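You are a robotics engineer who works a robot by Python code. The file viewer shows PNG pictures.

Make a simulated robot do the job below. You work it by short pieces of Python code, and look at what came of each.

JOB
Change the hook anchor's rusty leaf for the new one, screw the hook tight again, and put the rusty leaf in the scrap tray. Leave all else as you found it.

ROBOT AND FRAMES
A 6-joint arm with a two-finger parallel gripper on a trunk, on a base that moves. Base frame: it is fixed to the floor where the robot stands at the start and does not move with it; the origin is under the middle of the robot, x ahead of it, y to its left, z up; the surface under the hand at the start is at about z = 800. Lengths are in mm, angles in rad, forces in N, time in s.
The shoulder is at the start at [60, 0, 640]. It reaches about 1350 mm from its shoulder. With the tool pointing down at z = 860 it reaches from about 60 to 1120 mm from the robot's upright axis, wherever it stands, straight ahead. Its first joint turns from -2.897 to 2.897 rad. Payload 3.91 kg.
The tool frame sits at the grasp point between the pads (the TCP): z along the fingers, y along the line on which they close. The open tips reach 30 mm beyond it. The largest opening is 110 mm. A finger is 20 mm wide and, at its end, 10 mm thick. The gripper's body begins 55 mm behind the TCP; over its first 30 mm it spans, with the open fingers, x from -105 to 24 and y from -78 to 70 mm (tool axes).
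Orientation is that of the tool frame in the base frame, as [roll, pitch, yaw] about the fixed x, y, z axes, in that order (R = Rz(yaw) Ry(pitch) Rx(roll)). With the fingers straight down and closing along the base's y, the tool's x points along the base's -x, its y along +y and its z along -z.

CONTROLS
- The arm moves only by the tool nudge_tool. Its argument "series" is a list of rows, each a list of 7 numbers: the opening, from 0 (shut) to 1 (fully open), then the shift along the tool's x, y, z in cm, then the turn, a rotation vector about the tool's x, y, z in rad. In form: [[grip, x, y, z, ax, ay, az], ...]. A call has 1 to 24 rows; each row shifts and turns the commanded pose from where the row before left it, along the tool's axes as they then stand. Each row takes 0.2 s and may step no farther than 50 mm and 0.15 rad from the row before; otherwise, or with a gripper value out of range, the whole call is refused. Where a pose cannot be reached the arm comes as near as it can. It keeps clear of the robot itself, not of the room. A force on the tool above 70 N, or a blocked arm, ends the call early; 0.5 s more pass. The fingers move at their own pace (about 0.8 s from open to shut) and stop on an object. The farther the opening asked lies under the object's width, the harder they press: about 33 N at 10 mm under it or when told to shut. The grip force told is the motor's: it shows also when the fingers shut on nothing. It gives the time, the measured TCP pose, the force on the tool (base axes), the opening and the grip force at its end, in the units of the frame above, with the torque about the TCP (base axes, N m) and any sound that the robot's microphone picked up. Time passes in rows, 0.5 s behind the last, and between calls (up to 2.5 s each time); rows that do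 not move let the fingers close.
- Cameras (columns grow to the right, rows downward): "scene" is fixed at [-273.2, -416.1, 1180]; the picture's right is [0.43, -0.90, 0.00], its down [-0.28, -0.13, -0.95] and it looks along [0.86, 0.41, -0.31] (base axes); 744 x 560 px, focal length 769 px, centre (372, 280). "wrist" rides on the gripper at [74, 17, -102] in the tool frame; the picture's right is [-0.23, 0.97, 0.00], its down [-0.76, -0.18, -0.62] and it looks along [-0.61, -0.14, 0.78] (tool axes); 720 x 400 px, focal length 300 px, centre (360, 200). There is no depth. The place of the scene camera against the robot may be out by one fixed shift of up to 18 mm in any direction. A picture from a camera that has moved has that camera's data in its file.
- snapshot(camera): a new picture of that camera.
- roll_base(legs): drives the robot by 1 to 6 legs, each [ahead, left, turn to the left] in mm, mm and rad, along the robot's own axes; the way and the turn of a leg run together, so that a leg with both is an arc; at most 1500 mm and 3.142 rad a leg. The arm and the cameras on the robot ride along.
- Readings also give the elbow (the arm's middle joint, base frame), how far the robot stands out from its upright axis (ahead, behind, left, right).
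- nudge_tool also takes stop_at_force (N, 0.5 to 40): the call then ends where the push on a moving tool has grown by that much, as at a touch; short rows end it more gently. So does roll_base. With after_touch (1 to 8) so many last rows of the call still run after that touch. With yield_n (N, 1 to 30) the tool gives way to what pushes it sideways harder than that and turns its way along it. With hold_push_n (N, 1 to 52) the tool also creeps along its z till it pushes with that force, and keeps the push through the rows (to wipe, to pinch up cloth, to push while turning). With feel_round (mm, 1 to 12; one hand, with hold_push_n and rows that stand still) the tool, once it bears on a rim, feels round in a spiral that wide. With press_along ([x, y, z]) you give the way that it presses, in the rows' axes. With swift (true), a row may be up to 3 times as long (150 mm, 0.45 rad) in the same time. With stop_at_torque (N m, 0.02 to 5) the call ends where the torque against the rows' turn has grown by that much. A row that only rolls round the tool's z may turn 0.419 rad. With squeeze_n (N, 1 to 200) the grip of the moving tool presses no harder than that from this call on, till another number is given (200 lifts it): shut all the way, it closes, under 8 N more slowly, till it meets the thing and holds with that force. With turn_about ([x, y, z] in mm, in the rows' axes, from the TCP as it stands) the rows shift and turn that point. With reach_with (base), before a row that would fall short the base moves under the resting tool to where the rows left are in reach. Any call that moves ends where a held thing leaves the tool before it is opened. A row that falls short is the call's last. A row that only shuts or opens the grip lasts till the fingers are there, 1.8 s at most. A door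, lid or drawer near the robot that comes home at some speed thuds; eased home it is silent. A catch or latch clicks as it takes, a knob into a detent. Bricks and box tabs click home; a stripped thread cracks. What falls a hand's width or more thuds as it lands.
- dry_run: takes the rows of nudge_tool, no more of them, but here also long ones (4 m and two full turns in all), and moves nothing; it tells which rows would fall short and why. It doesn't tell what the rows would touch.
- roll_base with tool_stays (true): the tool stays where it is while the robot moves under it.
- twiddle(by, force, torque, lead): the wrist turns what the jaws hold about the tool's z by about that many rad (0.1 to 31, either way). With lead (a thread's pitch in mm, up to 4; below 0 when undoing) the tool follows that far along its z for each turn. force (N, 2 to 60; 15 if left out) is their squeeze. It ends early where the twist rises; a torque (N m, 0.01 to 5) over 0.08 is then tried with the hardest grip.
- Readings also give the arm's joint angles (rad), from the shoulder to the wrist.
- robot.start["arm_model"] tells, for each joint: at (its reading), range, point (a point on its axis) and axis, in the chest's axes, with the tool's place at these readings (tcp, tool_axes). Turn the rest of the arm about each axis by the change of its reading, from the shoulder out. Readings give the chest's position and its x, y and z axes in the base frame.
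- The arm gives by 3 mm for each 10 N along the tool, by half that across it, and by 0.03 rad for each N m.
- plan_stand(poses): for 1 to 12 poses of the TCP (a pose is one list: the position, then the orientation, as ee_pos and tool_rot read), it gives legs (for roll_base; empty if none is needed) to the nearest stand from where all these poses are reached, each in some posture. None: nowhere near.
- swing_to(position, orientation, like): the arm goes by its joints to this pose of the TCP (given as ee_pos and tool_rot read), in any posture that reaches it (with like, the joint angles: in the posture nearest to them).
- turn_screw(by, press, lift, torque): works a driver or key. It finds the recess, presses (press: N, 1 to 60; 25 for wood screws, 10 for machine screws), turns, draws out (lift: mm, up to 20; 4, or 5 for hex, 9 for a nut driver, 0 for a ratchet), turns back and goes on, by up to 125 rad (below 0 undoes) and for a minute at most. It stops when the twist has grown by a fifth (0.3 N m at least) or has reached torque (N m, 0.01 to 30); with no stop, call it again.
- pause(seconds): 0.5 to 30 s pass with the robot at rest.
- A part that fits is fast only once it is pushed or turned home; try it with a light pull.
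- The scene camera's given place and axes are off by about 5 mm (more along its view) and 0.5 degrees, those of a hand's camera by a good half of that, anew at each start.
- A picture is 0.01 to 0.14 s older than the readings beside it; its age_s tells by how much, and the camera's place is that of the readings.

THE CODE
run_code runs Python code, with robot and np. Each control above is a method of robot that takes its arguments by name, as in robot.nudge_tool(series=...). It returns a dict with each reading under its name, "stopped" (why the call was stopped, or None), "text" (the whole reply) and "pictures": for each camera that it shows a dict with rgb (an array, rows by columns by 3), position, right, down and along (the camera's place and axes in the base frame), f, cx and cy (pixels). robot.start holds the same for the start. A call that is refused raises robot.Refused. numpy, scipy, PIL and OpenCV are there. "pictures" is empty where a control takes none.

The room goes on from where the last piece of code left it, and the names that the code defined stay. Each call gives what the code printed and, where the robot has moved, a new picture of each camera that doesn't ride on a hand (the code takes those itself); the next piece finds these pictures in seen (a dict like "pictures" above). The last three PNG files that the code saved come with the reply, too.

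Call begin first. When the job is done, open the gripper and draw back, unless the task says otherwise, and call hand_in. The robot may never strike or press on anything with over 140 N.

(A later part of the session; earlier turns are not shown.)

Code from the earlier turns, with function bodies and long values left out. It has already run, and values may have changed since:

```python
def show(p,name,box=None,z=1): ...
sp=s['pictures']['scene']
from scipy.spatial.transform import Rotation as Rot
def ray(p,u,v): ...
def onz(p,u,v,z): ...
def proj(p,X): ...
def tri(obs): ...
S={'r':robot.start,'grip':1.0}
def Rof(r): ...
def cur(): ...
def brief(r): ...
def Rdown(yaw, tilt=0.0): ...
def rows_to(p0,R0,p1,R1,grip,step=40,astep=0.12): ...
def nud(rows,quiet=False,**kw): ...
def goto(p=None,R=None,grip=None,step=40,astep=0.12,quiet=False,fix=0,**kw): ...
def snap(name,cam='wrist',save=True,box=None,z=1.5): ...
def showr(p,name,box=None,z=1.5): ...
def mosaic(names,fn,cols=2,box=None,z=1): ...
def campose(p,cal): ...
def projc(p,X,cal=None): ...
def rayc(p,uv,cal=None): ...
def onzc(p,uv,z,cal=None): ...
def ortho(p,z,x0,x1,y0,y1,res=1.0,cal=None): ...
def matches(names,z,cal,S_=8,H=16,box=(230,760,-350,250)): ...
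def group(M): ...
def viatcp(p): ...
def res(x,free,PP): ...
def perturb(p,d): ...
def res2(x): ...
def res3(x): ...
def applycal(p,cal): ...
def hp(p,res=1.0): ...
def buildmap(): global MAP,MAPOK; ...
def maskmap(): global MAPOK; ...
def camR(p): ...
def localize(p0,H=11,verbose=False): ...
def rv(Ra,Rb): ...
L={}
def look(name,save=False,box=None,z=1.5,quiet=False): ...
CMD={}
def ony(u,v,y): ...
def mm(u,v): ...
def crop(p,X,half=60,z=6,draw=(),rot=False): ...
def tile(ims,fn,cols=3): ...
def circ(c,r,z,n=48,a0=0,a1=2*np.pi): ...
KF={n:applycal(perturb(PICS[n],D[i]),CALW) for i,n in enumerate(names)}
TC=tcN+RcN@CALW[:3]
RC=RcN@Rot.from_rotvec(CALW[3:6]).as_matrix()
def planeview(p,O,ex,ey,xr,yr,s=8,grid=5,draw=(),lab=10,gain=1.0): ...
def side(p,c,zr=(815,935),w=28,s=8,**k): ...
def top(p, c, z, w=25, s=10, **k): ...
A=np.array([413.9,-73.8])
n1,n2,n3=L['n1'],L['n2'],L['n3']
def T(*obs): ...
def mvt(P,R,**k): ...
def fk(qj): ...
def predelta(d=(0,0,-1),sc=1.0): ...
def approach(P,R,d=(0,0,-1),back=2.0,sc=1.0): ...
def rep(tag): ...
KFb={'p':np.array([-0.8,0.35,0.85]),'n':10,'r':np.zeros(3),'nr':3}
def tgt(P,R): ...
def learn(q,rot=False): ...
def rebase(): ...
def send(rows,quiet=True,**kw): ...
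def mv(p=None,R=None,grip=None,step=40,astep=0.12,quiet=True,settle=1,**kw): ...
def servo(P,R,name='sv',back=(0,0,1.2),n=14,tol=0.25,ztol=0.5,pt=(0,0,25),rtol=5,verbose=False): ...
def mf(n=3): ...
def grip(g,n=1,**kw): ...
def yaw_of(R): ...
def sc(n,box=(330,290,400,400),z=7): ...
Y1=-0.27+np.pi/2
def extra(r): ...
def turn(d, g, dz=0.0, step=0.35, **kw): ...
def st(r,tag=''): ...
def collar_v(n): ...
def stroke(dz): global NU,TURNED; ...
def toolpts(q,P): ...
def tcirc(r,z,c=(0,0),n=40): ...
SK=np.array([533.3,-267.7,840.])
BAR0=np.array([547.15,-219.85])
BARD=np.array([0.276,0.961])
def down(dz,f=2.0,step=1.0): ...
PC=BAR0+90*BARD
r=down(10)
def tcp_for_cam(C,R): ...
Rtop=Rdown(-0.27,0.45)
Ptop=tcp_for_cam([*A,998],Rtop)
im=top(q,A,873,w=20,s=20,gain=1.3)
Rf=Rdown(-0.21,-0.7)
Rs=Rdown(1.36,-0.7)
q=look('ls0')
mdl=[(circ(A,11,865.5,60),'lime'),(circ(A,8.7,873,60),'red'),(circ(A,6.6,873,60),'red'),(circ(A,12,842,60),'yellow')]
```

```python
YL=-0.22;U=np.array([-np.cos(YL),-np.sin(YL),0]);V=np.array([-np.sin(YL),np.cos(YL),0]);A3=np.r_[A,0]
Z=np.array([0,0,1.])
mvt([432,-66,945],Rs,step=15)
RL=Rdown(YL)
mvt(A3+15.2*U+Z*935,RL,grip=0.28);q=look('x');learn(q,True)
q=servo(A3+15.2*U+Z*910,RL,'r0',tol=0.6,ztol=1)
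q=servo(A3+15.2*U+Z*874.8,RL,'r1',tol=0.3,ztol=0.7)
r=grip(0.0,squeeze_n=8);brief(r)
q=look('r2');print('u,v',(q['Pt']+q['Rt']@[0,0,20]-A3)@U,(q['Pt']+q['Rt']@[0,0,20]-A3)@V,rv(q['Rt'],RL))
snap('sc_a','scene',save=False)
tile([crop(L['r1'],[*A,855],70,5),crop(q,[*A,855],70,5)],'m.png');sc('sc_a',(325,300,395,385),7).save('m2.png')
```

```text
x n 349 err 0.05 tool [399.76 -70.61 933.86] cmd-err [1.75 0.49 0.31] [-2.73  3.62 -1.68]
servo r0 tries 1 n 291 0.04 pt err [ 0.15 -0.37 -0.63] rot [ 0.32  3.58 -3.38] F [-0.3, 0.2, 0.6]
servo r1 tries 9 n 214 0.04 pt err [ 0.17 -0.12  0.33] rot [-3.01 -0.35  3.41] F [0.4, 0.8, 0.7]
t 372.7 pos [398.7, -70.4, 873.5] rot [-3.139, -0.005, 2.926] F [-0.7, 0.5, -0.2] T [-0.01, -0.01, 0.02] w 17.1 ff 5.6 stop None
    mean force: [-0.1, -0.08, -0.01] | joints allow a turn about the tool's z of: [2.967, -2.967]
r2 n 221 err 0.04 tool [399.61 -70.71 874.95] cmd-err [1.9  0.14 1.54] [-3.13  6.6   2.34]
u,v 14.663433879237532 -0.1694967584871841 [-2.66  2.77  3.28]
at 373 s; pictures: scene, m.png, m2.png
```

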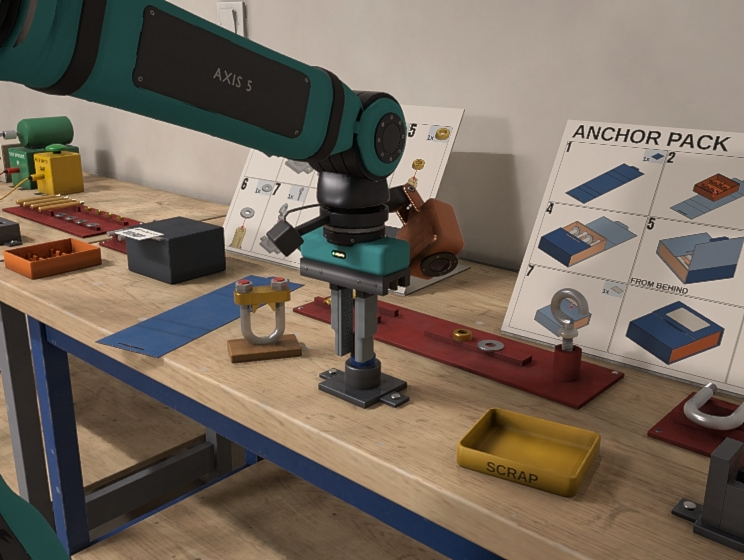

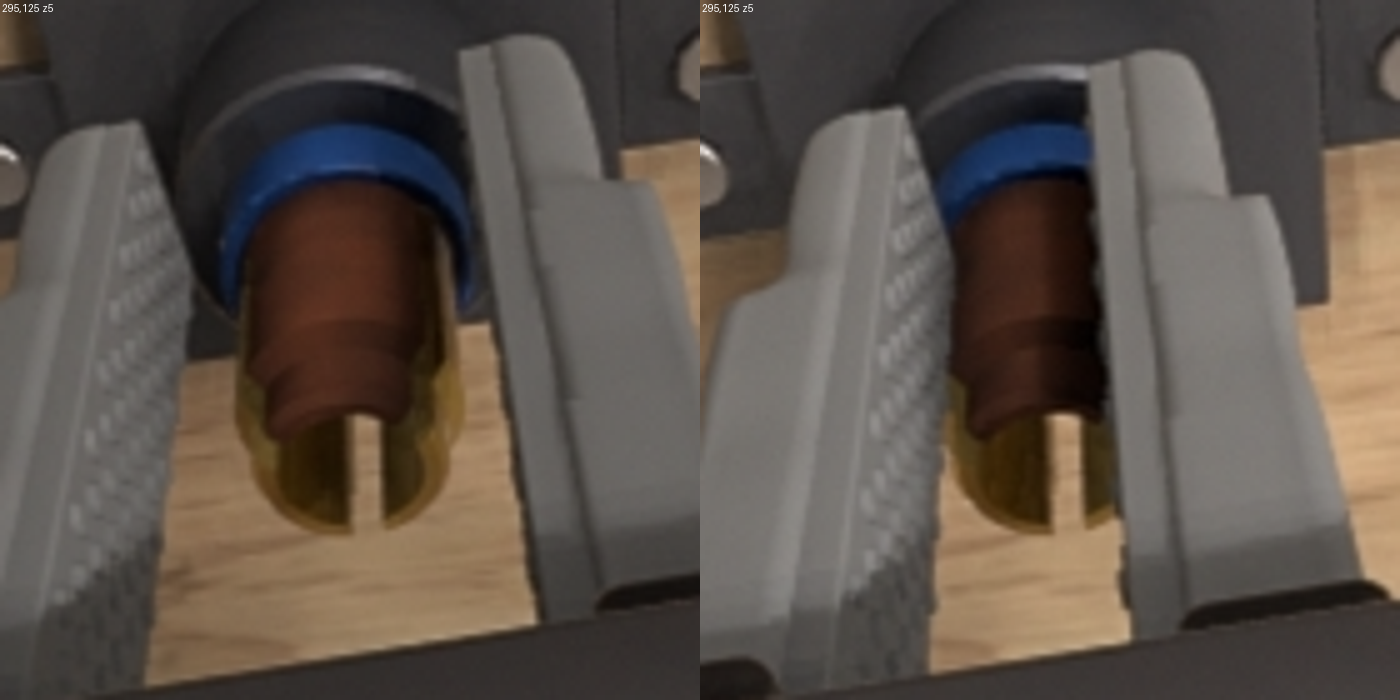

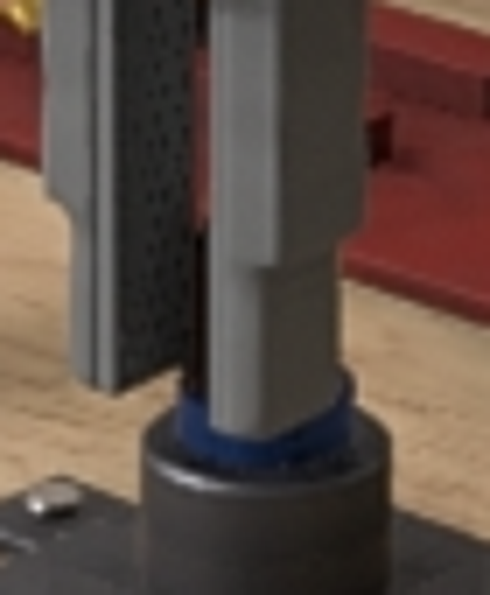

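```python
r=grip(0.0,squeeze_n=12);st(r);q=look('r3');RU=dict(P=q['Pt'].copy(),R=q['Rt'].copy())
def uv_(q,pt=(0,0,20)):
    X=q['Pt']+q['Rt']@np.array(pt,float)-A3;return np.array([X@U,X@V,X[2]])
print(uv_(q))
ims=[]
for i,dz in enumerate([4,8]):
    P=A3+15.0*U+Z*(CMD['p'][2]+KFb['p'][2]+dz)
    r=mv(tgt(P,RL)[0],step=1.5,settle=0);st(r);q=look(f'r4{i}');print(uv_(q));snap('sc_a','scene',save=False);ims+=[crop(q,[*A,855],70,4),sc('sc_a',(335,300,395,385),6)]
    if np.linalg.norm(r['force'])>3: break
tile(ims,'m.png',cols=2)
```

```text
yaw -0.22 z 874.84 T [-0.05, -0.06, -0.03] F [1.6, -0.8, 0.9] w 16.9  
r3 n 221 err 0.04 tool [399.47 -70.54 874.97] cmd-err [1.76 0.31 1.56] [-3.26  6.18  2.3 ]
[ 14.82  -0.03 854.97]
 yaw -0.22 z 878.84 T [-0.08, -0.04, -0.01] F [1.3, -1.0, -0.9] w 16.9  
r40 n 227 err 0.04 tool [399.67 -70.33 878.35] cmd-err [1.78 0.62 0.94] [-2.05  1.49  1.76]
[ 14.59   0.26 858.35]
 yaw -0.22 z 886.84 T [-0.07, -0.05, 0.0] F [1.0, -1.6, 0.0] w 16.9  
r41 n 246 err 0.04 tool [400.03 -70.58 887.21] cmd-err [2.15 0.37 1.8 ] [-0.07  2.11  1.94]
[ 14.21   0.13 867.21]
at 376 s; pictures: scene, m.png
```

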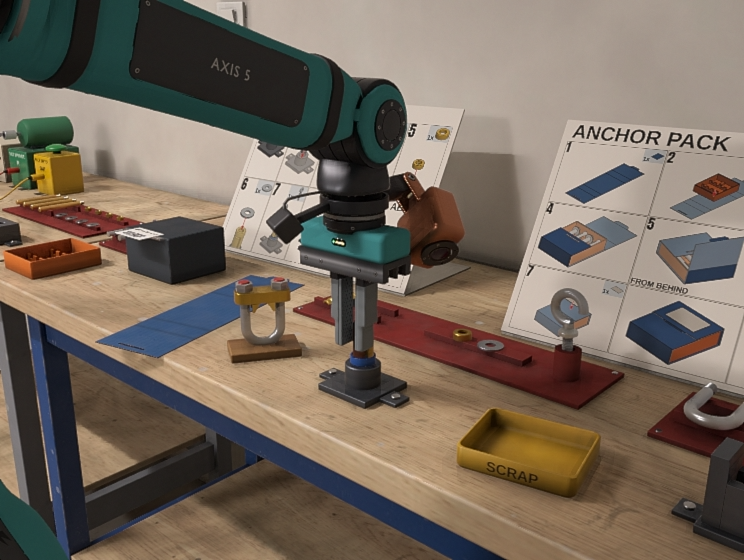

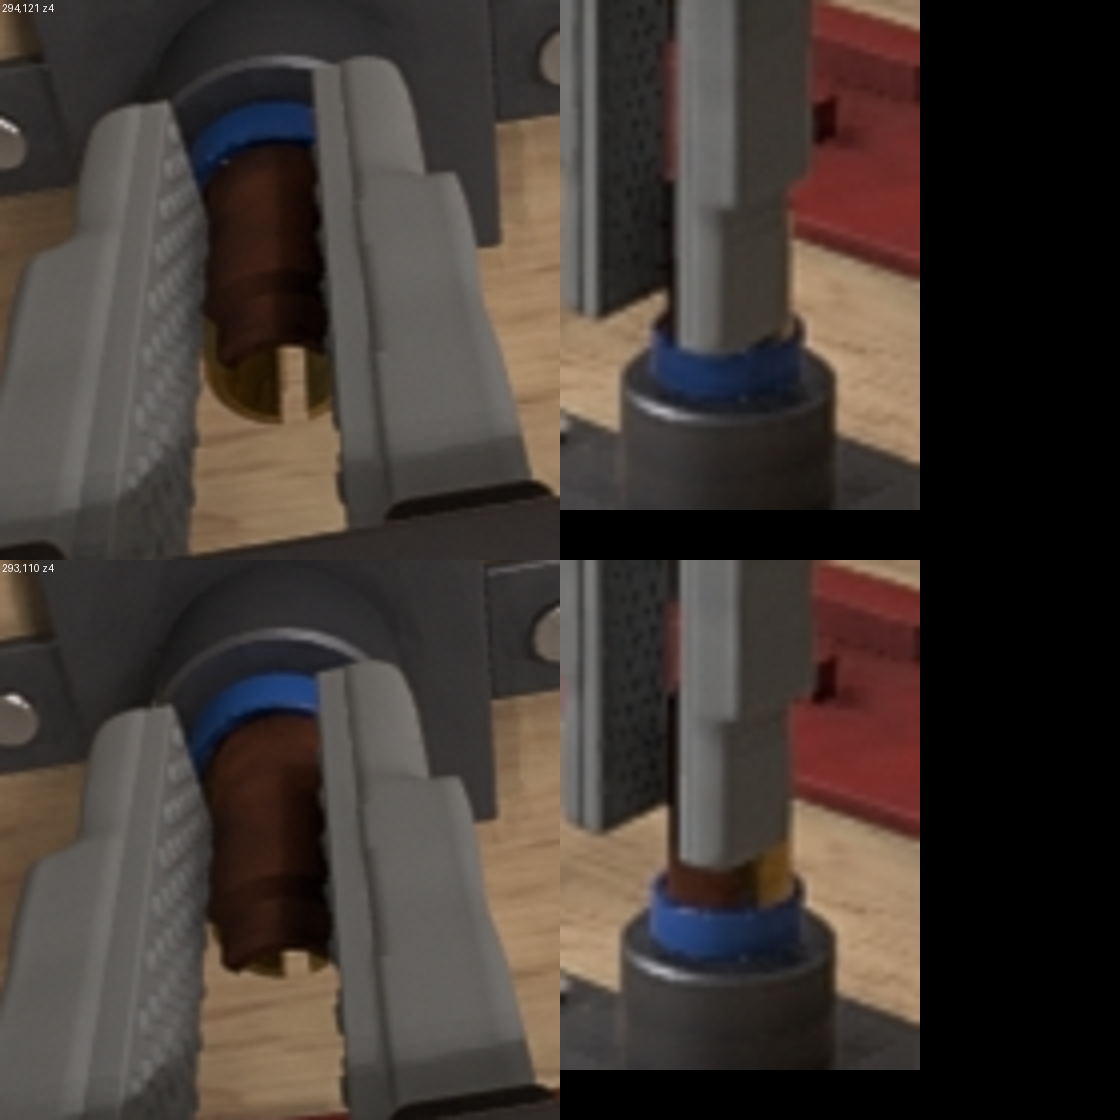

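```python
ims=[]
for i,dz in enumerate([8,8,8]):
    P=A3+14.4*U+Z*(CMD['p'][2]+KFb['p'][2]+dz)
    r=mv(tgt(P,RL)[0],step=1.5,settle=0);st(r);q=look(f'r5{i}');print(uv_(q));snap('sc_a','scene',save=False);ims+=[crop(q,[*A,860],60,4),sc('sc_a',(335,300,395,380),6)]
    if np.linalg.norm(r['force'])>3: break
tile(ims[0::2]+ims[1::2],'m.png',cols=i+1)
```

```text
yaw -0.22 z 894.84 T [0.0, 0.01, 0.03] F [-0.5, 0.2, -0.1] w 16.9  
r50 n 263 err 0.04 tool [399.95 -70.93 893.65] cmd-err [1.48 0.14 0.24] [-0.72  2.04  2.04]
[ 14.2   -0.24 873.65]
 yaw -0.22 z 902.84 T [0.01, 0.0, 0.03] F [-0.2, -0.7, -0.4] w 16.9  
r51 n 278 err 0.05 tool [399.94 -69.92 901.9 ] cmd-err [1.47 1.16 0.49] [-1.23  1.    2.01]
[ 14.41   0.73 881.9 ]
 yaw -0.22 z 910.84 T [-0.04, 0.03, 0.0] F [0.6, 0.7, -0.9] w 16.9  
r52 n 292 err 0.05 tool [400.32 -70.56 910.08] cmd-err [1.85 0.51 0.68] [-0.96  2.37  2.04]
[ 13.92   0.19 890.08]
at 380 s; pictures: scene, m.png
```

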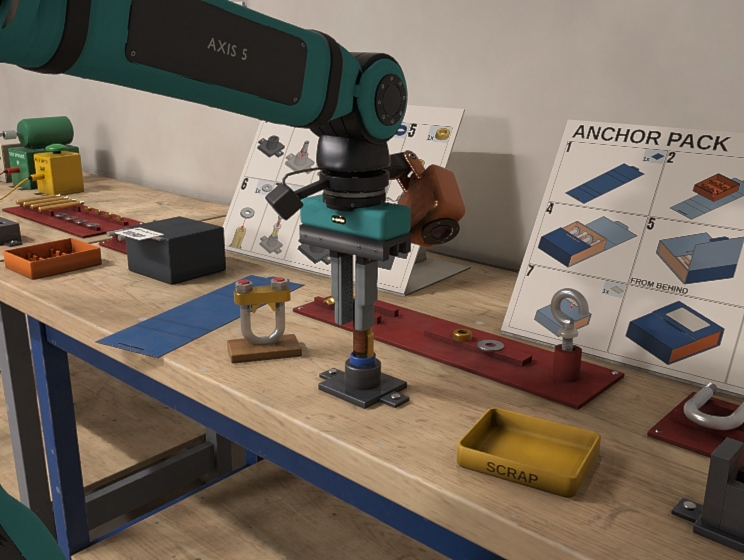

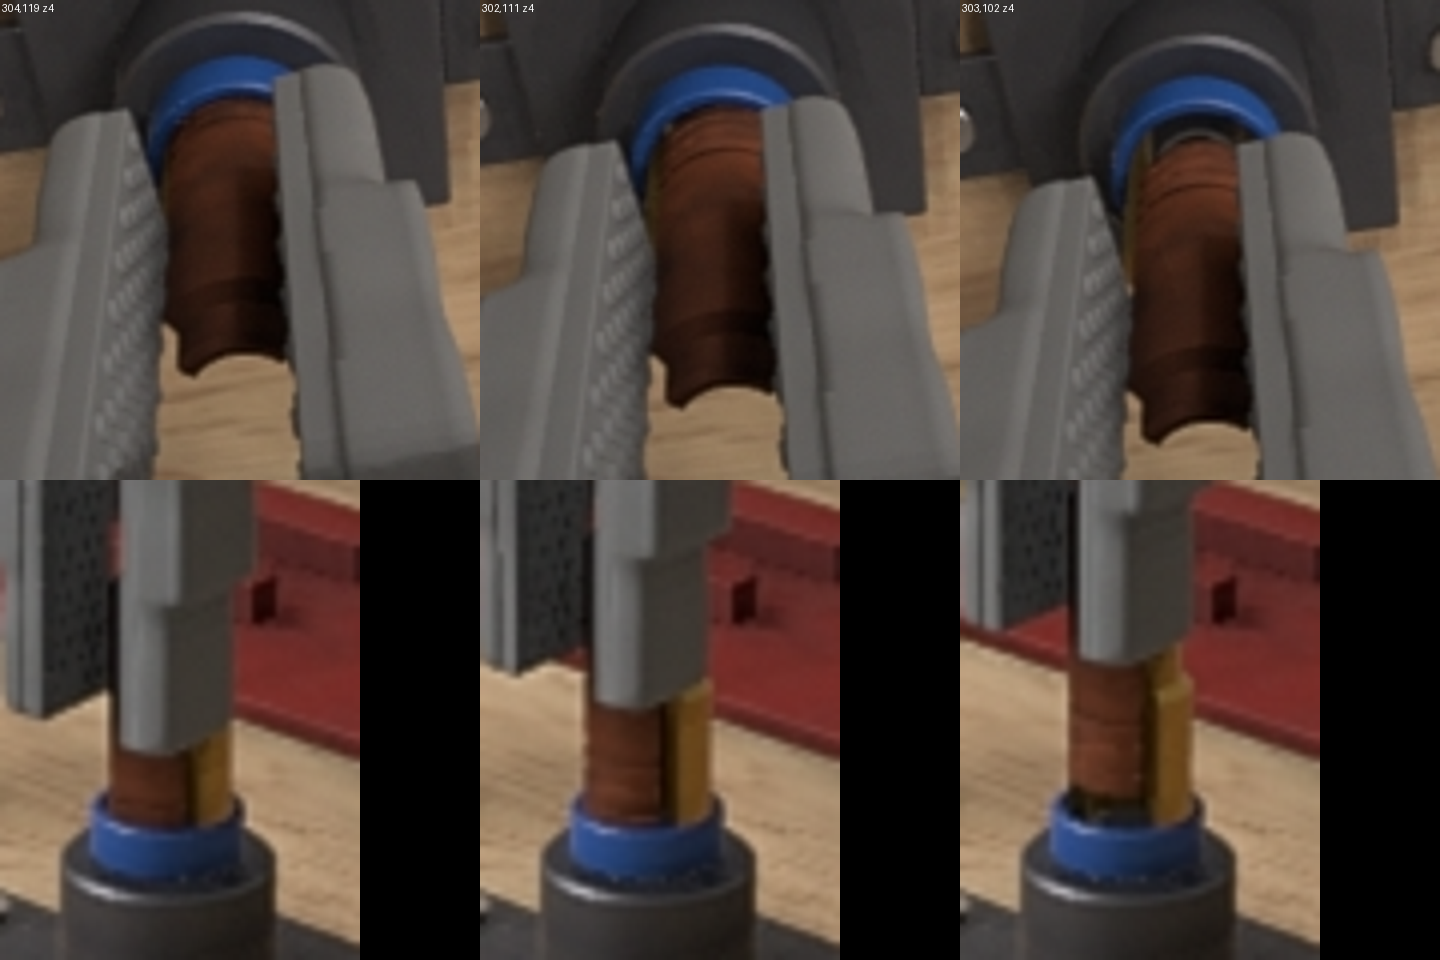

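```python
r=mv(CMD['p']+U*6+Z*4,step=2,settle=0);r=mv(CMD['p']+U*10+Z*36,step=8);q=look('r6');learn(q);st(r)
PR=np.array([437,-260.])
mvt([*PR,950],RL,step=20);q=look('x');learn(q)
mvt([*PR,900],RL,step=15);q=look('r7');learn(q)
q=servo([*PR,868],RL,'r8',tol=2,ztol=1,rtol=4)
snap('sc_a','scene',save=False)
r=down(9,f=1.5,step=0.7)
q=look('r9');print(rv(q['Rt'],RL));snap('sc_b','scene',save=False)
show(q,'w.png',z=1.5);c=proj(sp,[*PR,840]).astype(int);tile([sc(n,(c[0]-40,c[1]-50,c[0]+40,c[1]+50),6) for n in('sc_a','sc_b')],'m.png')
```

```text
r6 n 362 err 0.05 tool [384.72 -66.81 949.59] cmd-err [1.86 0.78 0.18] [-1.34  1.02  2.08]
 yaw -0.22 z 950.68 T [-0.04, 0.01, 0.02] F [-0.4, 1.4, 0.3] w 16.9  
x n 326 err 0.04 tool [ 436.59 -258.56  947.94] cmd-err [ 1.03  1.91 -0.78] [2.11 2.55 2.53]
r7 n 280 err 0.05 tool [ 436.52 -258.62  898.93] cmd-err [ 0.9   2.03 -0.04] [-0.78  2.89  2.47]
servo r8 tries 1 n 209 0.06 pt err [-0.18  1.01 -0.36] rot [ 1.13 -0.31  3.08] F [0.4, 0.2, -0.1]
t 389.6 pos [436.1, -260.5, 861.4] rot [3.141, 0.001, 2.927] F [-0.8, -0.1, 0.4] T [0.02, -0.02, 0.01] w 16.9 ff 10.3 stop stopped in row 8: the force on the tool changed by as much as was asked; the commanded pose now lies on the row's line, as far along as the tool got
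    joints allow a turn about the tool's z of: [3.316, -2.618] | stopped in row 8: the force on the tool changed by as much as was asked; the commanded pose now lies on the row's line, as far along as the tool got
touch at [ 435.57 -259.49  863.21]
r9 n 197 err 0.05 tool [ 435.58 -259.48  863.2 ] cmd-err [-0.52  1.02  1.8 ] [ 0.56 -0.38 -2.27]
[ 0.93 -1.48  3.14]
at 390 s; pictures: scene, w.png, m.png
```

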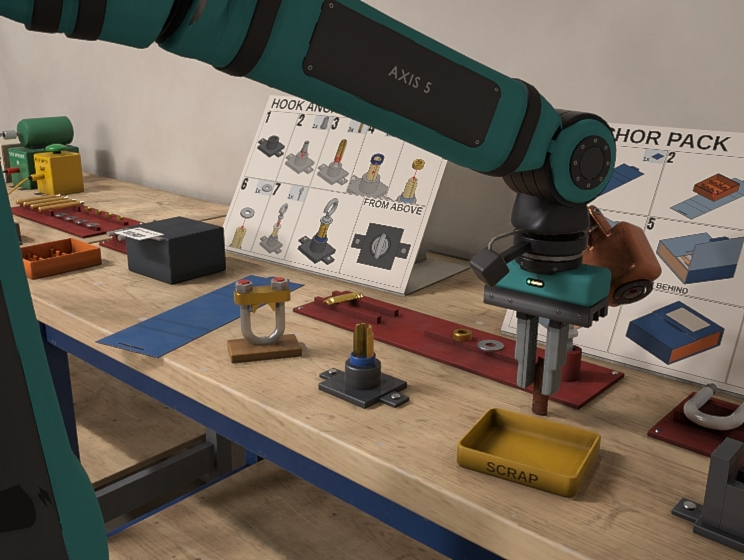

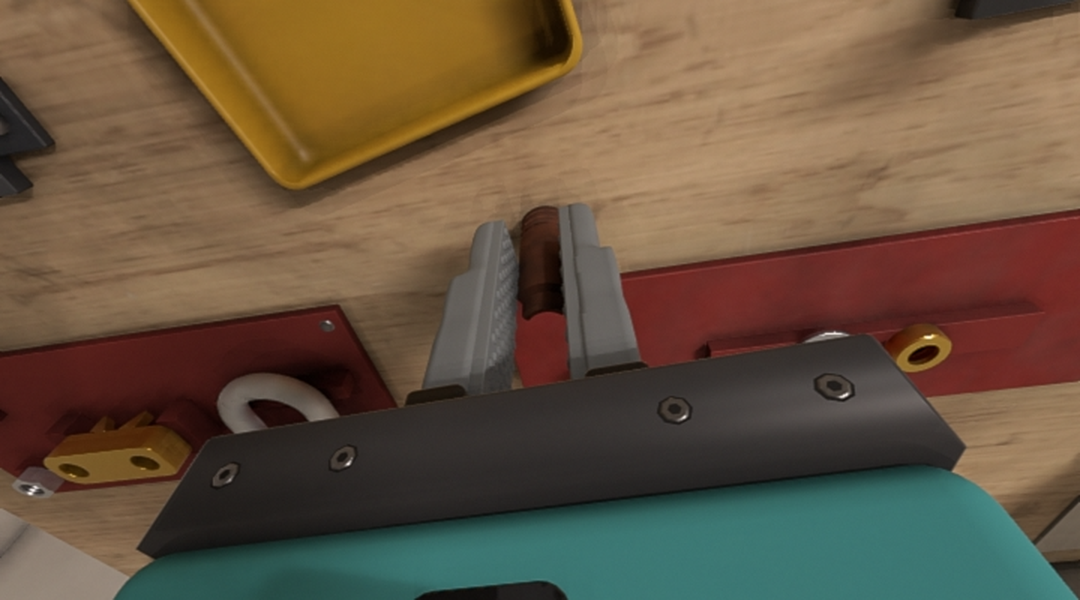

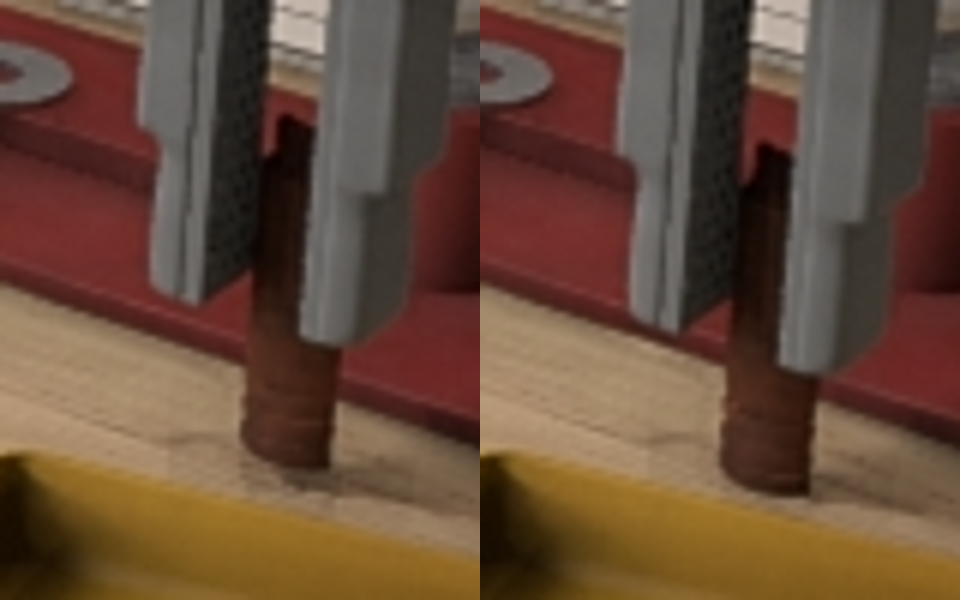

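```python
print(mf(5))
RB=dict(P=q['Pt'].copy(),R=q['Rt'].copy())
grip(0.19);snap('sc_a','scene',save=False);grip(0.3);robot.pause(seconds=1);snap('sc_b','scene',save=False)
mv(CMD['p']+U*10+Z*5,step=5,settle=0);mv(CMD['p']+U*15+Z*90,step=15);q=look('r10');learn(q);snap('sc_c','scene',save=False)
tile([sc(n,(c[0]-50,c[1]-70,c[0]+60,c[1]+50),4) for n in('sc_a','sc_b','sc_c')],'m.png')
```

```text
[0.23 0.23 0.15]
r10 n 320 err 0.05 tool [ 412.72 -255.07  959.06] cmd-err [ 1.02 -0.02  2.66] [ 0.3   0.76 -2.4 ]
at 396 s; pictures: scene, m.png
```

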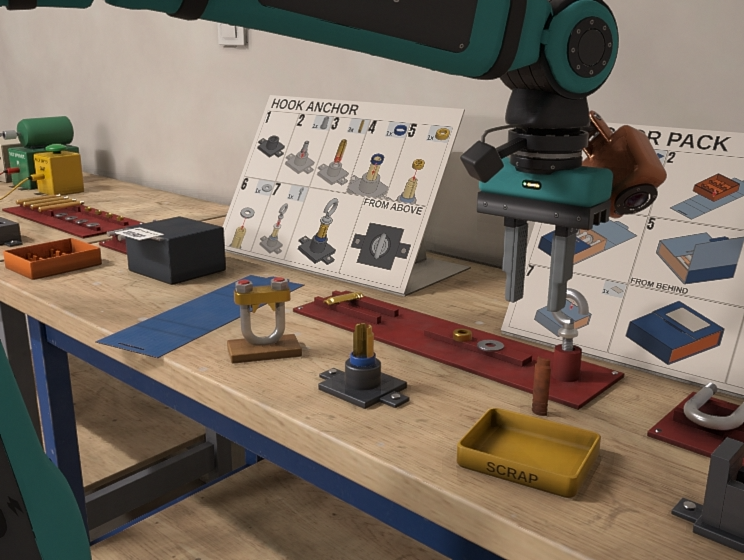

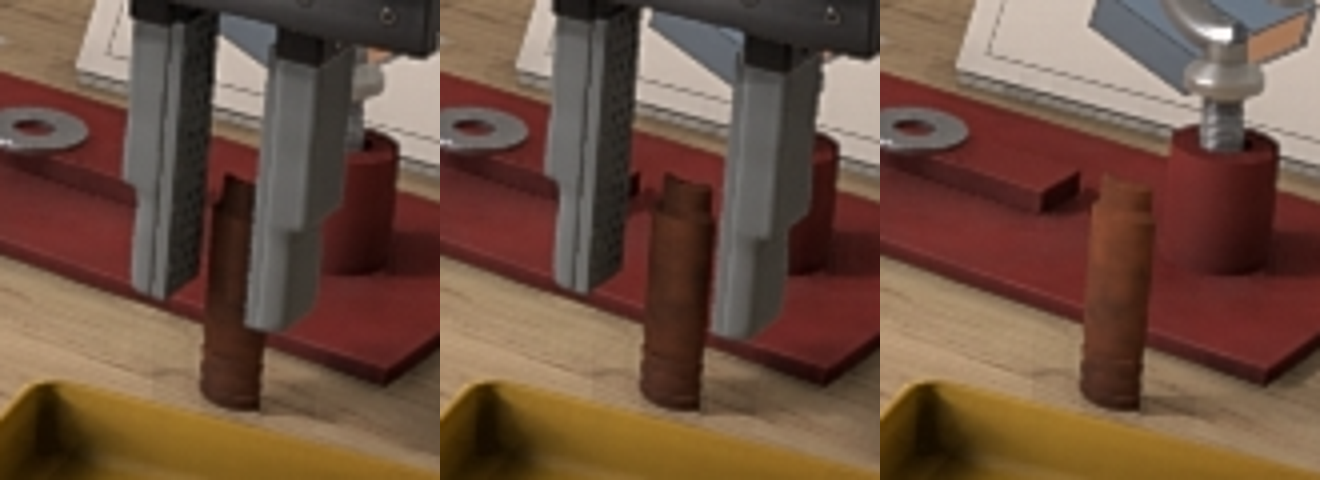

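```python
mvt([420,-200,990],RL,grip=1.0);mvt([*Ptop[:2],960],Rtop);mvt(Ptop+[0,1,5],Rtop,step=15);q=look('lt1');learn(q)
im1=top(q,A,873,w=18,s=16,gain=1.5)
mvt([*Ptop[:2],990],Rtop,step=20)
Rn=Rdown(-0.385,0.2)
Pn=tcp_for_cam([612,68,1000],Rn);print(Pn)
mvt([*Pn[:2],990],Rn);q=look('x');learn(q)
mvt(Pn,Rn,step=20);q=look('n4');learn(q)
im2=top(q,[629.5,62],815,w=36,s=8,gain=1.2)
tile([im1,im2],'m.png')
a1_=KF['a1'];t3=L['t3'];h1=L['h1'];h3=L['h3'];b1=L['b1']
print('right nut top');T((a1_,825/1.5,168/1.5),(KF['a2'],843/1.5,131/1.5),(h1,1325/2,236/2),(b1,1277/2,191/2))
print('left nut top');T((a1_,906/1.5,97/1.5),(KF['a2'],945/1.5,61/1.5),(h3,1300/2,399/2))
print('saddle end');T((a1_,780/1.5,160/1.5),(KF['a2'],797/1.5,120/1.5),(h1,1200/2,225/2))
```

```text
lt1 n 243 err 0.04 tool [434.99 -98.25 877.84] cmd-err [ 2.33 -0.33  1.05] [ 3.57 -1.52 -2.35]
[655.76  30.12 886.03]
x n 454 err 0.05 tool [653.49  27.72 988.97] cmd-err [-1.32 -2.18  0.81] [-0.12  3.19 -5.66]
n4 n 120 err 0.06 tool [655.29  28.07 887.3 ] cmd-err [-0.09 -2.43  2.85] [ 1.88  2.54 -5.86]
right nut top
[463.24  62.1  891.58] 3.34
left nut top
[435.16  92.15 892.42] 0.41
saddle end
[457.85  43.65 880.83] 3.23
at 405 s; pictures: scene, m.png
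```

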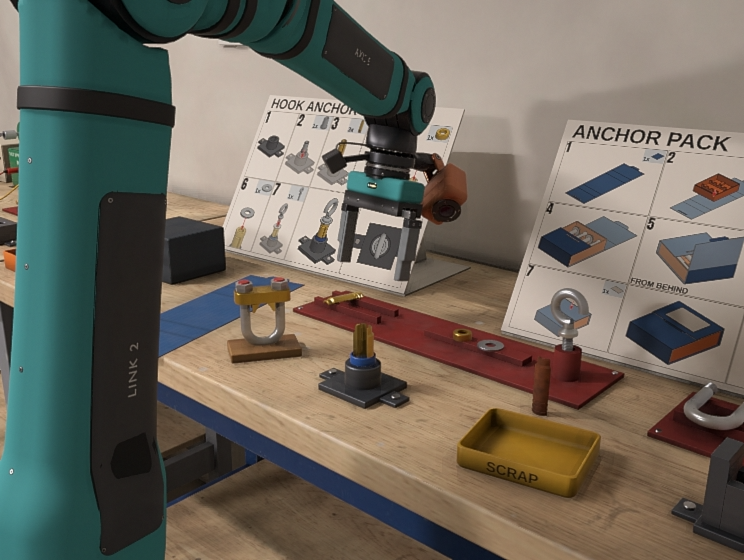

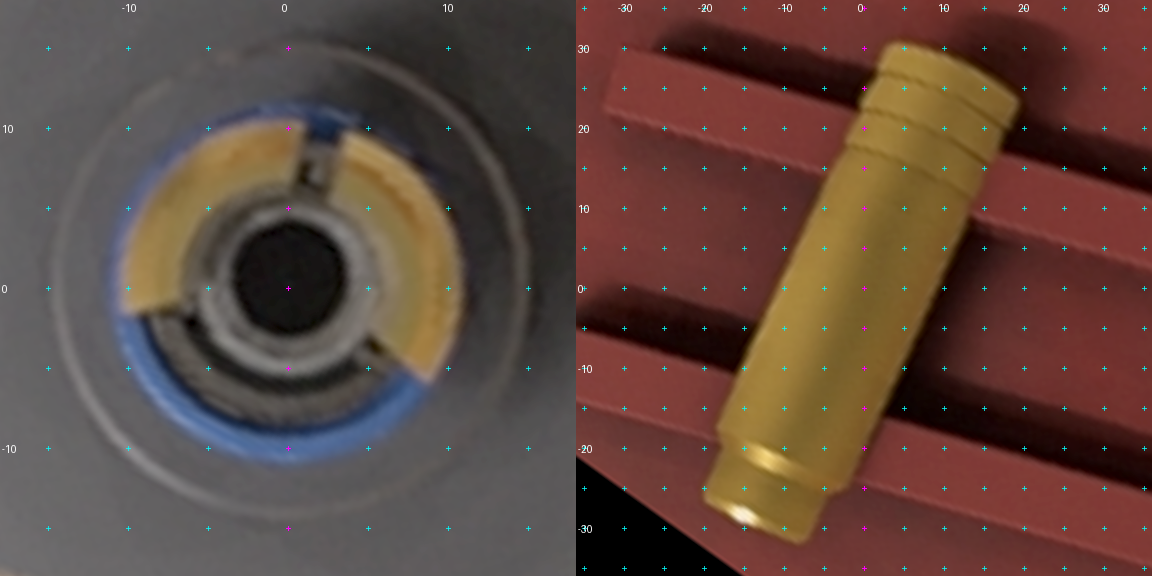

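```python
print(onzc(n2,[648/2,349/2],801),onzc(n3,[175/2,(1068-560)/2],801),onzc(n1,[703/2,492/2],801))
def boxpts(x,y,z,n=6):
    g=np.array(np.meshgrid(np.linspace(*x,n),np.linspace(*y,n*2),np.linspace(*z,n))).reshape(3,-1).T;return g
def handpts(w):
    H={}
    H['fing']=np.r_[boxpts((-10,10),(w/2,w/2+10),(5,30),4),boxpts((-10,10),(-w/2-10,-w/2),(5,30),4),boxpts((-10,10),(w/2,w/2+17),(-55,5),4),boxpts((-10,10),(-w/2-17,-w/2),(-55,5),4)]
    H['body']=boxpts((-26,26),(-78,72),(-95,-55))
    H['brown']=np.r_[boxpts((-105,-30),(-45,45),(-85,-55)),boxpts((-125,-30),(-45,45),(-150,-85))]
    H['cam']=(TC+boxpts((-19,19),(-19,19),(-34,3),4)@RC.T)
    a=np.linspace(0,2*np.pi,24)
    H['wrist']=np.concatenate([np.stack([r*np.cos(a),r*np.sin(a),np.full(24,z)],-1) for r,z in [(42,-100),(42,-125),(45,-150),(60,-175),(65,-205),(60,-235)]])
    return H
def cyl(c,r,zt): return lambda P: np.hypot(np.maximum(np.linalg.norm(P[:,:2]-c,axis=1)-r,0),np.maximum(P[:,2]-zt,0))
def caps(a,b,r,zt):
    a=np.array(a,float);b=np.array(b,float)
    def f(P):
        t=np.clip((P[:,:2]-a)@(b-a)/((b-a)@(b-a)),0,1);return np.hypot(np.maximum(np.linalg.norm(P[:,:2]-a-t[:,None]*(b-a),axis=1)-r,0),np.maximum(P[:,2]-zt,0))
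    return f
def card(a,b):
    a=np.array(a,float);b=np.array(b,float);Ln=np.linalg.norm(b-a);e=(b-a)/Ln;nn=np.array([e[1],-e[0]]);nn*=np.sign(nn[0])
    def f(P):
        s=(P[:,:2]-a)@e;d=(P[:,:2]-a)@nn;h=P[:,2]-800
        front=np.maximum(-d*0.866+h*0.5,0);up=np.maximum(d*0.5+h*0.866-310,0);sd=np.maximum(np.maximum(-s,s-Ln),0)
        return np.sqrt(front**2+up**2+sd**2)
    return f
OBS=dict(bench=lambda P:P[:,2]-804,ubolt=caps((433,95),(465,58),20,895),ubase=caps((432,104),(478,48),26,815),anchor=cyl(A,14,876),nest=cyl(A,20,834),hook=cyl(SK[:2],24,909),rusty=cyl(np.array([443,-261.]),12,862),
  bar=caps(BAR0+40*BARD,BAR0+143*BARD,16,824),card1=card((724,-2),(817,417)),card2=card((640,-160),(535,-580)),box=caps((650,370),(720,370),75,860),tray=caps((350,-240),(350,-320),50,830))
def clear(P,R,w=30,skip=(),top=4):
    out=[]
    for hn,pts in handpts(w).items():
        W=np.array(P)+pts@R.T
        for on,f in OBS.items():
            if on in skip or (hn,on) in skip: continue
            out.append((round(float(f(W).min()),1),hn,on))
    return sorted(out)[:top]
def clearpath(P0,R0,P1,R1,w=30,skip=(),n=12):
    rv_=Rot.from_matrix(R0.T@R1).as_rotvec();o=[]
    for t in np.linspace(0,1,n): o+=[c+(round(t,2),) for c in clear(np.array(P0)*(1-t)+np.array(P1)*t,R0@Rot.from_rotvec(rv_*t).as_matrix(),w,skip,1)]
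    return min(o)
NT=np.array([600.5,75.9]);YN=-0.415;DN=np.array([np.cos(YN),np.sin(YN)])
def pickpose(t,s=29,za=810.3):
    R=Rdown(YN,-t);return np.r_[NT+s*DN,za]-R@[10,0,30],R
for deg in (40,45,50,55):
    P,R=pickpose(np.radians(deg));print(deg,P,clear(P,R,skip=[('fing','bench')]))
    for psi in(-1.8,-0.4):
        R2=Rdown(psi,np.radians(90-deg));P2_=np.array([520,-22,800+61-29])-R2@[10,0,30];print('   stand',psi,P2_,clear(P2_,R2))
```

```text
[ 642.8  -162.38  801.  ] [ 545.45 -570.62  801.  ] [721.97   8.51 801.  ]
40 [616.4   68.89 839.71] [(33.6, 'body', 'ubolt'), (36.2, 'cam', 'ubolt'), (38.3, 'wrist', 'ubolt'), (42.0, 'cam', 'bench')]
   stand -1.8 [513.32 -50.64 843.62] [(-5.5, 'brown', 'bench'), (0.0, 'body', 'anchor'), (2.4, 'brown', 'hook'), (12.5, 'brown', 'bar')]
   stand -0.4 [547.09 -33.45 843.62] [(-5.5, 'brown', 'bench'), (11.5, 'brown', 'bar'), (12.7, 'fing', 'bench'), (25.6, 'brown', 'card2')]
45 [614.1   69.91 838.58] [(26.6, 'body', 'ubolt'), (28.9, 'wrist', 'ubolt'), (29.8, 'cam', 'bench'), (34.0, 'cam', 'ubolt')]
   stand -1.8 [513.57 -49.54 846.14] [(0.0, 'body', 'anchor'), (3.3, 'brown', 'hook'), (6.8, 'brown', 'bench'), (12.4, 'brown', 'bar')]
   stand -0.4 [546.05 -33.01 846.14] [(6.8, 'brown', 'bench'), (13.9, 'fing', 'bench'), (19.0, 'brown', 'bar'), (25.9, 'brown', 'card2')]
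50 [611.89  70.88 837.24] [(15.5, 'wrist', 'ubolt'), (17.4, 'cam', 'bench'), (20.3, 'body', 'ubolt'), (28.0, 'cam', 'ubase')]
   stand -1.8 [513.88 -48.24 848.55] [(1.6, 'body', 'anchor'), (5.3, 'brown', 'hook'), (12.6, 'brown', 'bar'), (15.1, 'fing', 'bench')]
   stand -0.4 [544.82 -32.49 848.55] [(15.1, 'fing', 'bench'), (19.2, 'brown', 'bench'), (25.0, 'brown', 'bar'), (26.5, 'brown', 'card2')]
55 [609.8  71.8 835.7] [(0.0, 'wrist', 'ubolt'), (3.1, 'cam', 'bench'), (14.9, 'body', 'ubolt'), (24.8, 'cam', 'ubase')]
   stand -1.8 [514.23 -46.73 850.84] [(5.0, 'body', 'anchor'), (8.7, 'brown', 'hook'), (16.5, 'fing', 'bench'), (17.1, 'brown', 'bar')]
   stand -0.4 [543.39 -31.89 850.84] [(16.5, 'fing', 'bench'), (27.6, 'brown', 'card2'), (31.7, 'brown', 'bench'), (32.7, 'brown', 'bar')]
at 405 s; pictures: none, as the robot has not moved
```

```python
TP=np.radians(48)
def onplate(p,m=0):
    d=np.array(p)-[594.7,128.3];a=d@[0.961,-0.276];b=d@[-0.276,-0.961];return (-m<a<115+m) and (-m<b<450+m)
res_=[]
for x in range(340,580,15):
    for y in range(-200,180,15):
        if onplate((x,y),22) or (x-(321+0.285*(y+45)))<45: continue
        pts=np.array([[x,y,801.]])
        if min(OBS[k](pts)[0] for k in OBS if k!='bench')<40: continue
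        for psi in (-2.6,-2.2,-1.8,-1.4,-1.0,-0.7,0.6,1.0,1.4,1.8,2.2):
            R2=Rdown(psi,np.pi/2-TP);P2_=np.array([x,y,833])-R2@[10,0,30]
            c1=clear(P2_,R2,skip=['bench'],top=1)[0]
            R3=Rdown(psi+np.pi);P3=np.array([x,y,863])+R3@[10,0,0]
            c2=clear(P3,R3,skip=['bench'],top=1)[0]
            res_.append((min(c1[0],c2[0]),x,y,psi,c1,c2))
for r_ in sorted(res_)[::-1][:14]: print(r_)
```

```text
(46.5, 565, 160, 2.2, (46.5, 'body', 'box'), (49.0, 'body', 'ubolt'))
(45.2, 550, 175, 2.2, (45.2, 'body', 'box'), (47.7, 'body', 'ubolt'))
(42.7, 565, 175, -1.0, (42.7, 'brown', 'card1'), (60.4, 'body', 'ubolt'))
(42.6, 535, 175, -0.7, (42.8, 'body', 'ubolt'), (42.6, 'body', 'ubolt'))
(41.2, 565, 145, 2.2, (46.2, 'body', 'ubolt'), (41.2, 'body', 'ubolt'))
(40.6, 340, -140, 2.2, (40.6, 'fing', 'tray'), (40.6, 'fing', 'tray'))
(39.9, 565, 160, -1.0, (39.9, 'brown', 'card1'), (52.7, 'body', 'ubolt'))
(39.4, 550, 160, 2.2, (48.7, 'body', 'ubolt'), (39.4, 'body', 'ubolt'))
(38.2, 565, 145, -1.0, (38.2, 'brown', 'card1'), (45.5, 'body', 'ubolt'))
(38.1, 535, 175, 2.2, (56.2, 'body', 'box'), (38.1, 'body', 'ubolt'))
(37.6, 355, -95, -2.6, (37.6, 'brown', 'tray'), (41.5, 'fing', 'nest'))
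(37.1, 550, 175, -1.0, (37.1, 'body', 'ubolt'), (50.0, 'body', 'ubolt'))
(36.6, 565, 130, -1.0, (36.6, 'brown', 'card1'), (38.7, 'body', 'ubolt'))
(36.3, 535, 175, 1.8, (36.3, 'brown', 'box'), (37.7, 'brown', 'ubolt'))
at 405 s; pictures: none, as the robot has not moved
```

```python
PP,RP=pickpose(TP)
P0_=CMD['p']+KFb['p']
mvt(P0_+[-30,10,60],CMD['R'],grip=0.3)
print(clearpath(CMD['p'],CMD['R'],PP+[0,0,90],RP))
mvt(PP+[0,0,90],RP);q=look('x');learn(q,True)
mvt(PP+[0,0,50],RP,step=15);q=look('x');learn(q)
mvt(PP+[0,0,22],RP,step=8);q=look('p0',save=True,z=2);print(q['Pt']-PP,S['r']['force'],S['r']['joint angles'])
```

```text
(46.3, 'cam', 'ubolt', np.float64(1.0))
x n 229 err 0.07 tool [611.47  69.32 927.32] cmd-err [-1.01 -1.97  1.35] [-0.26  1.69 -4.71]
x n 236 err 0.12 tool [611.9   68.81 887.93] cmd-err [-0.79 -2.67  1.88] [-2.27  3.27 -7.55]
p0 n 119 err 0.09 tool [611.33  68.98 860.35] cmd-err [-1.48 -2.74  2.32] [-0.32 -1.32 -7.69]
[-1.43 -1.52 22.55] [0.5, -0.5, 0.9] [-0.309, -0.185, 0.0, 2.279, -1.026, 0.616, 1.47]
at 413 s; pictures: scene, p0.png
```

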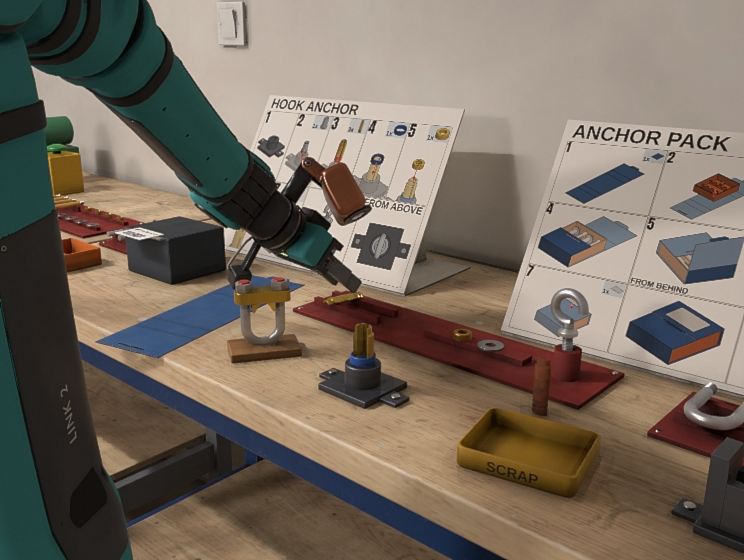

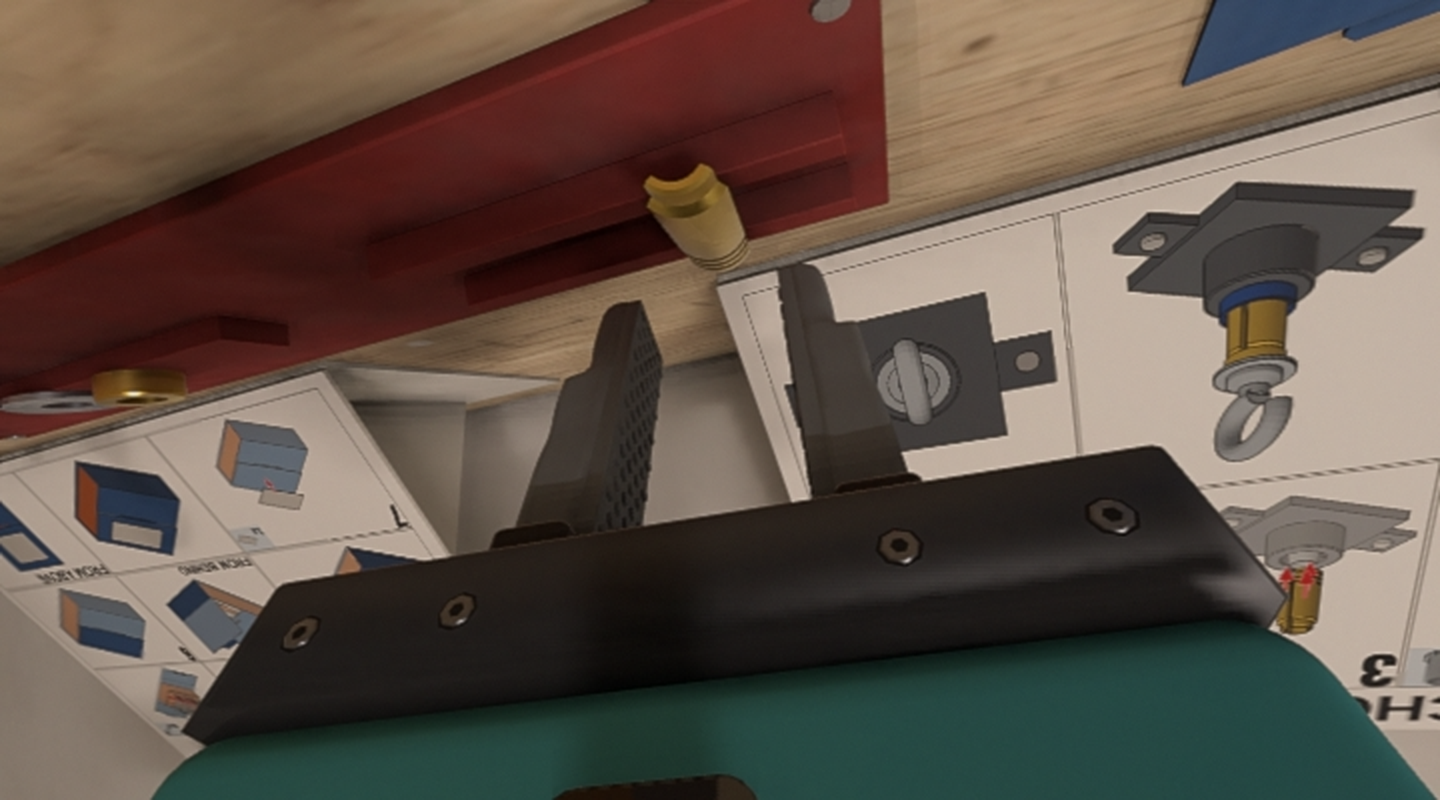

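```python
def leafpts(O,ax,out,full=True):
    ax=np.array(ax,float);out=np.array(out,float);side_=np.cross(ax,out);a=np.radians(np.linspace(-52.5,52.5,15));P=[]
    for s,r in [(0,6.6),(0,8.5),(6.7,8.9),(8.7,11.1),(61,11.1)]:
        P.append(O+s*ax+r*(np.cos(a)[:,None]*out+np.sin(a)[:,None]*side_))
    for sg in(-1,1):
        ss=np.linspace(8.7,61,14)[:,None];P.append(O+ss*ax+11.1*(np.cos(a[0])*out+sg*np.sin(a[0])*side_))
    return np.concatenate(P)
LP=leafpts(np.r_[NT,810.0],np.r_[DN,0],Z)
tile([crop(L[n],[*(NT+25*DN),817],h,z,draw=[(LP,'cyan')],rot=True) for n,h,z in [('p0',40,7),('n4',56,5),('n1',56,5)]],'m.png')
KFb['p']=np.array([-1.1,-2.6,2.0]);KFb['r']=np.array([-1,1,-6.5])
q=servo(PP+[0,0,14],RP,'p1',tol=0.5,ztol=1,rtol=7,n=6)
r=mv(tgt(PP,RP)[0],step=1.5,stop_at_force=3,quiet=False)
q=look('p2');print(q['Pt']-PP)
crop(q,[*(NT+25*DN),817],70,6,draw=[(LP,'cyan')],rot=True).save('m2.png')
```

```text
servo p1 tries 2 n 87 0.07 pt err [ 0.22 -0.27  0.68] rot [-0.2  -1.59  4.48] F [0.0, -0.1, -1.2]
t 416.5 pos [615.9, 71.5, 836.3] rot [3.141, 0.839, 2.729] F [0.3, 0.9, -0.5] T [-0.01, 0.0, 0.0] w 32.9 ff 0.0 stop None
    joints allow a turn about the tool's z of: [1.396, -4.538]
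p2 n 79 err 0.08 tool [612.72  70.91 837.93] cmd-err [-1.23 -2.21  2.25] [-1.47  0.18 -3.49]
[-0.04  0.42  0.13]
at 416 s; pictures: scene, m.png, m2.png
```

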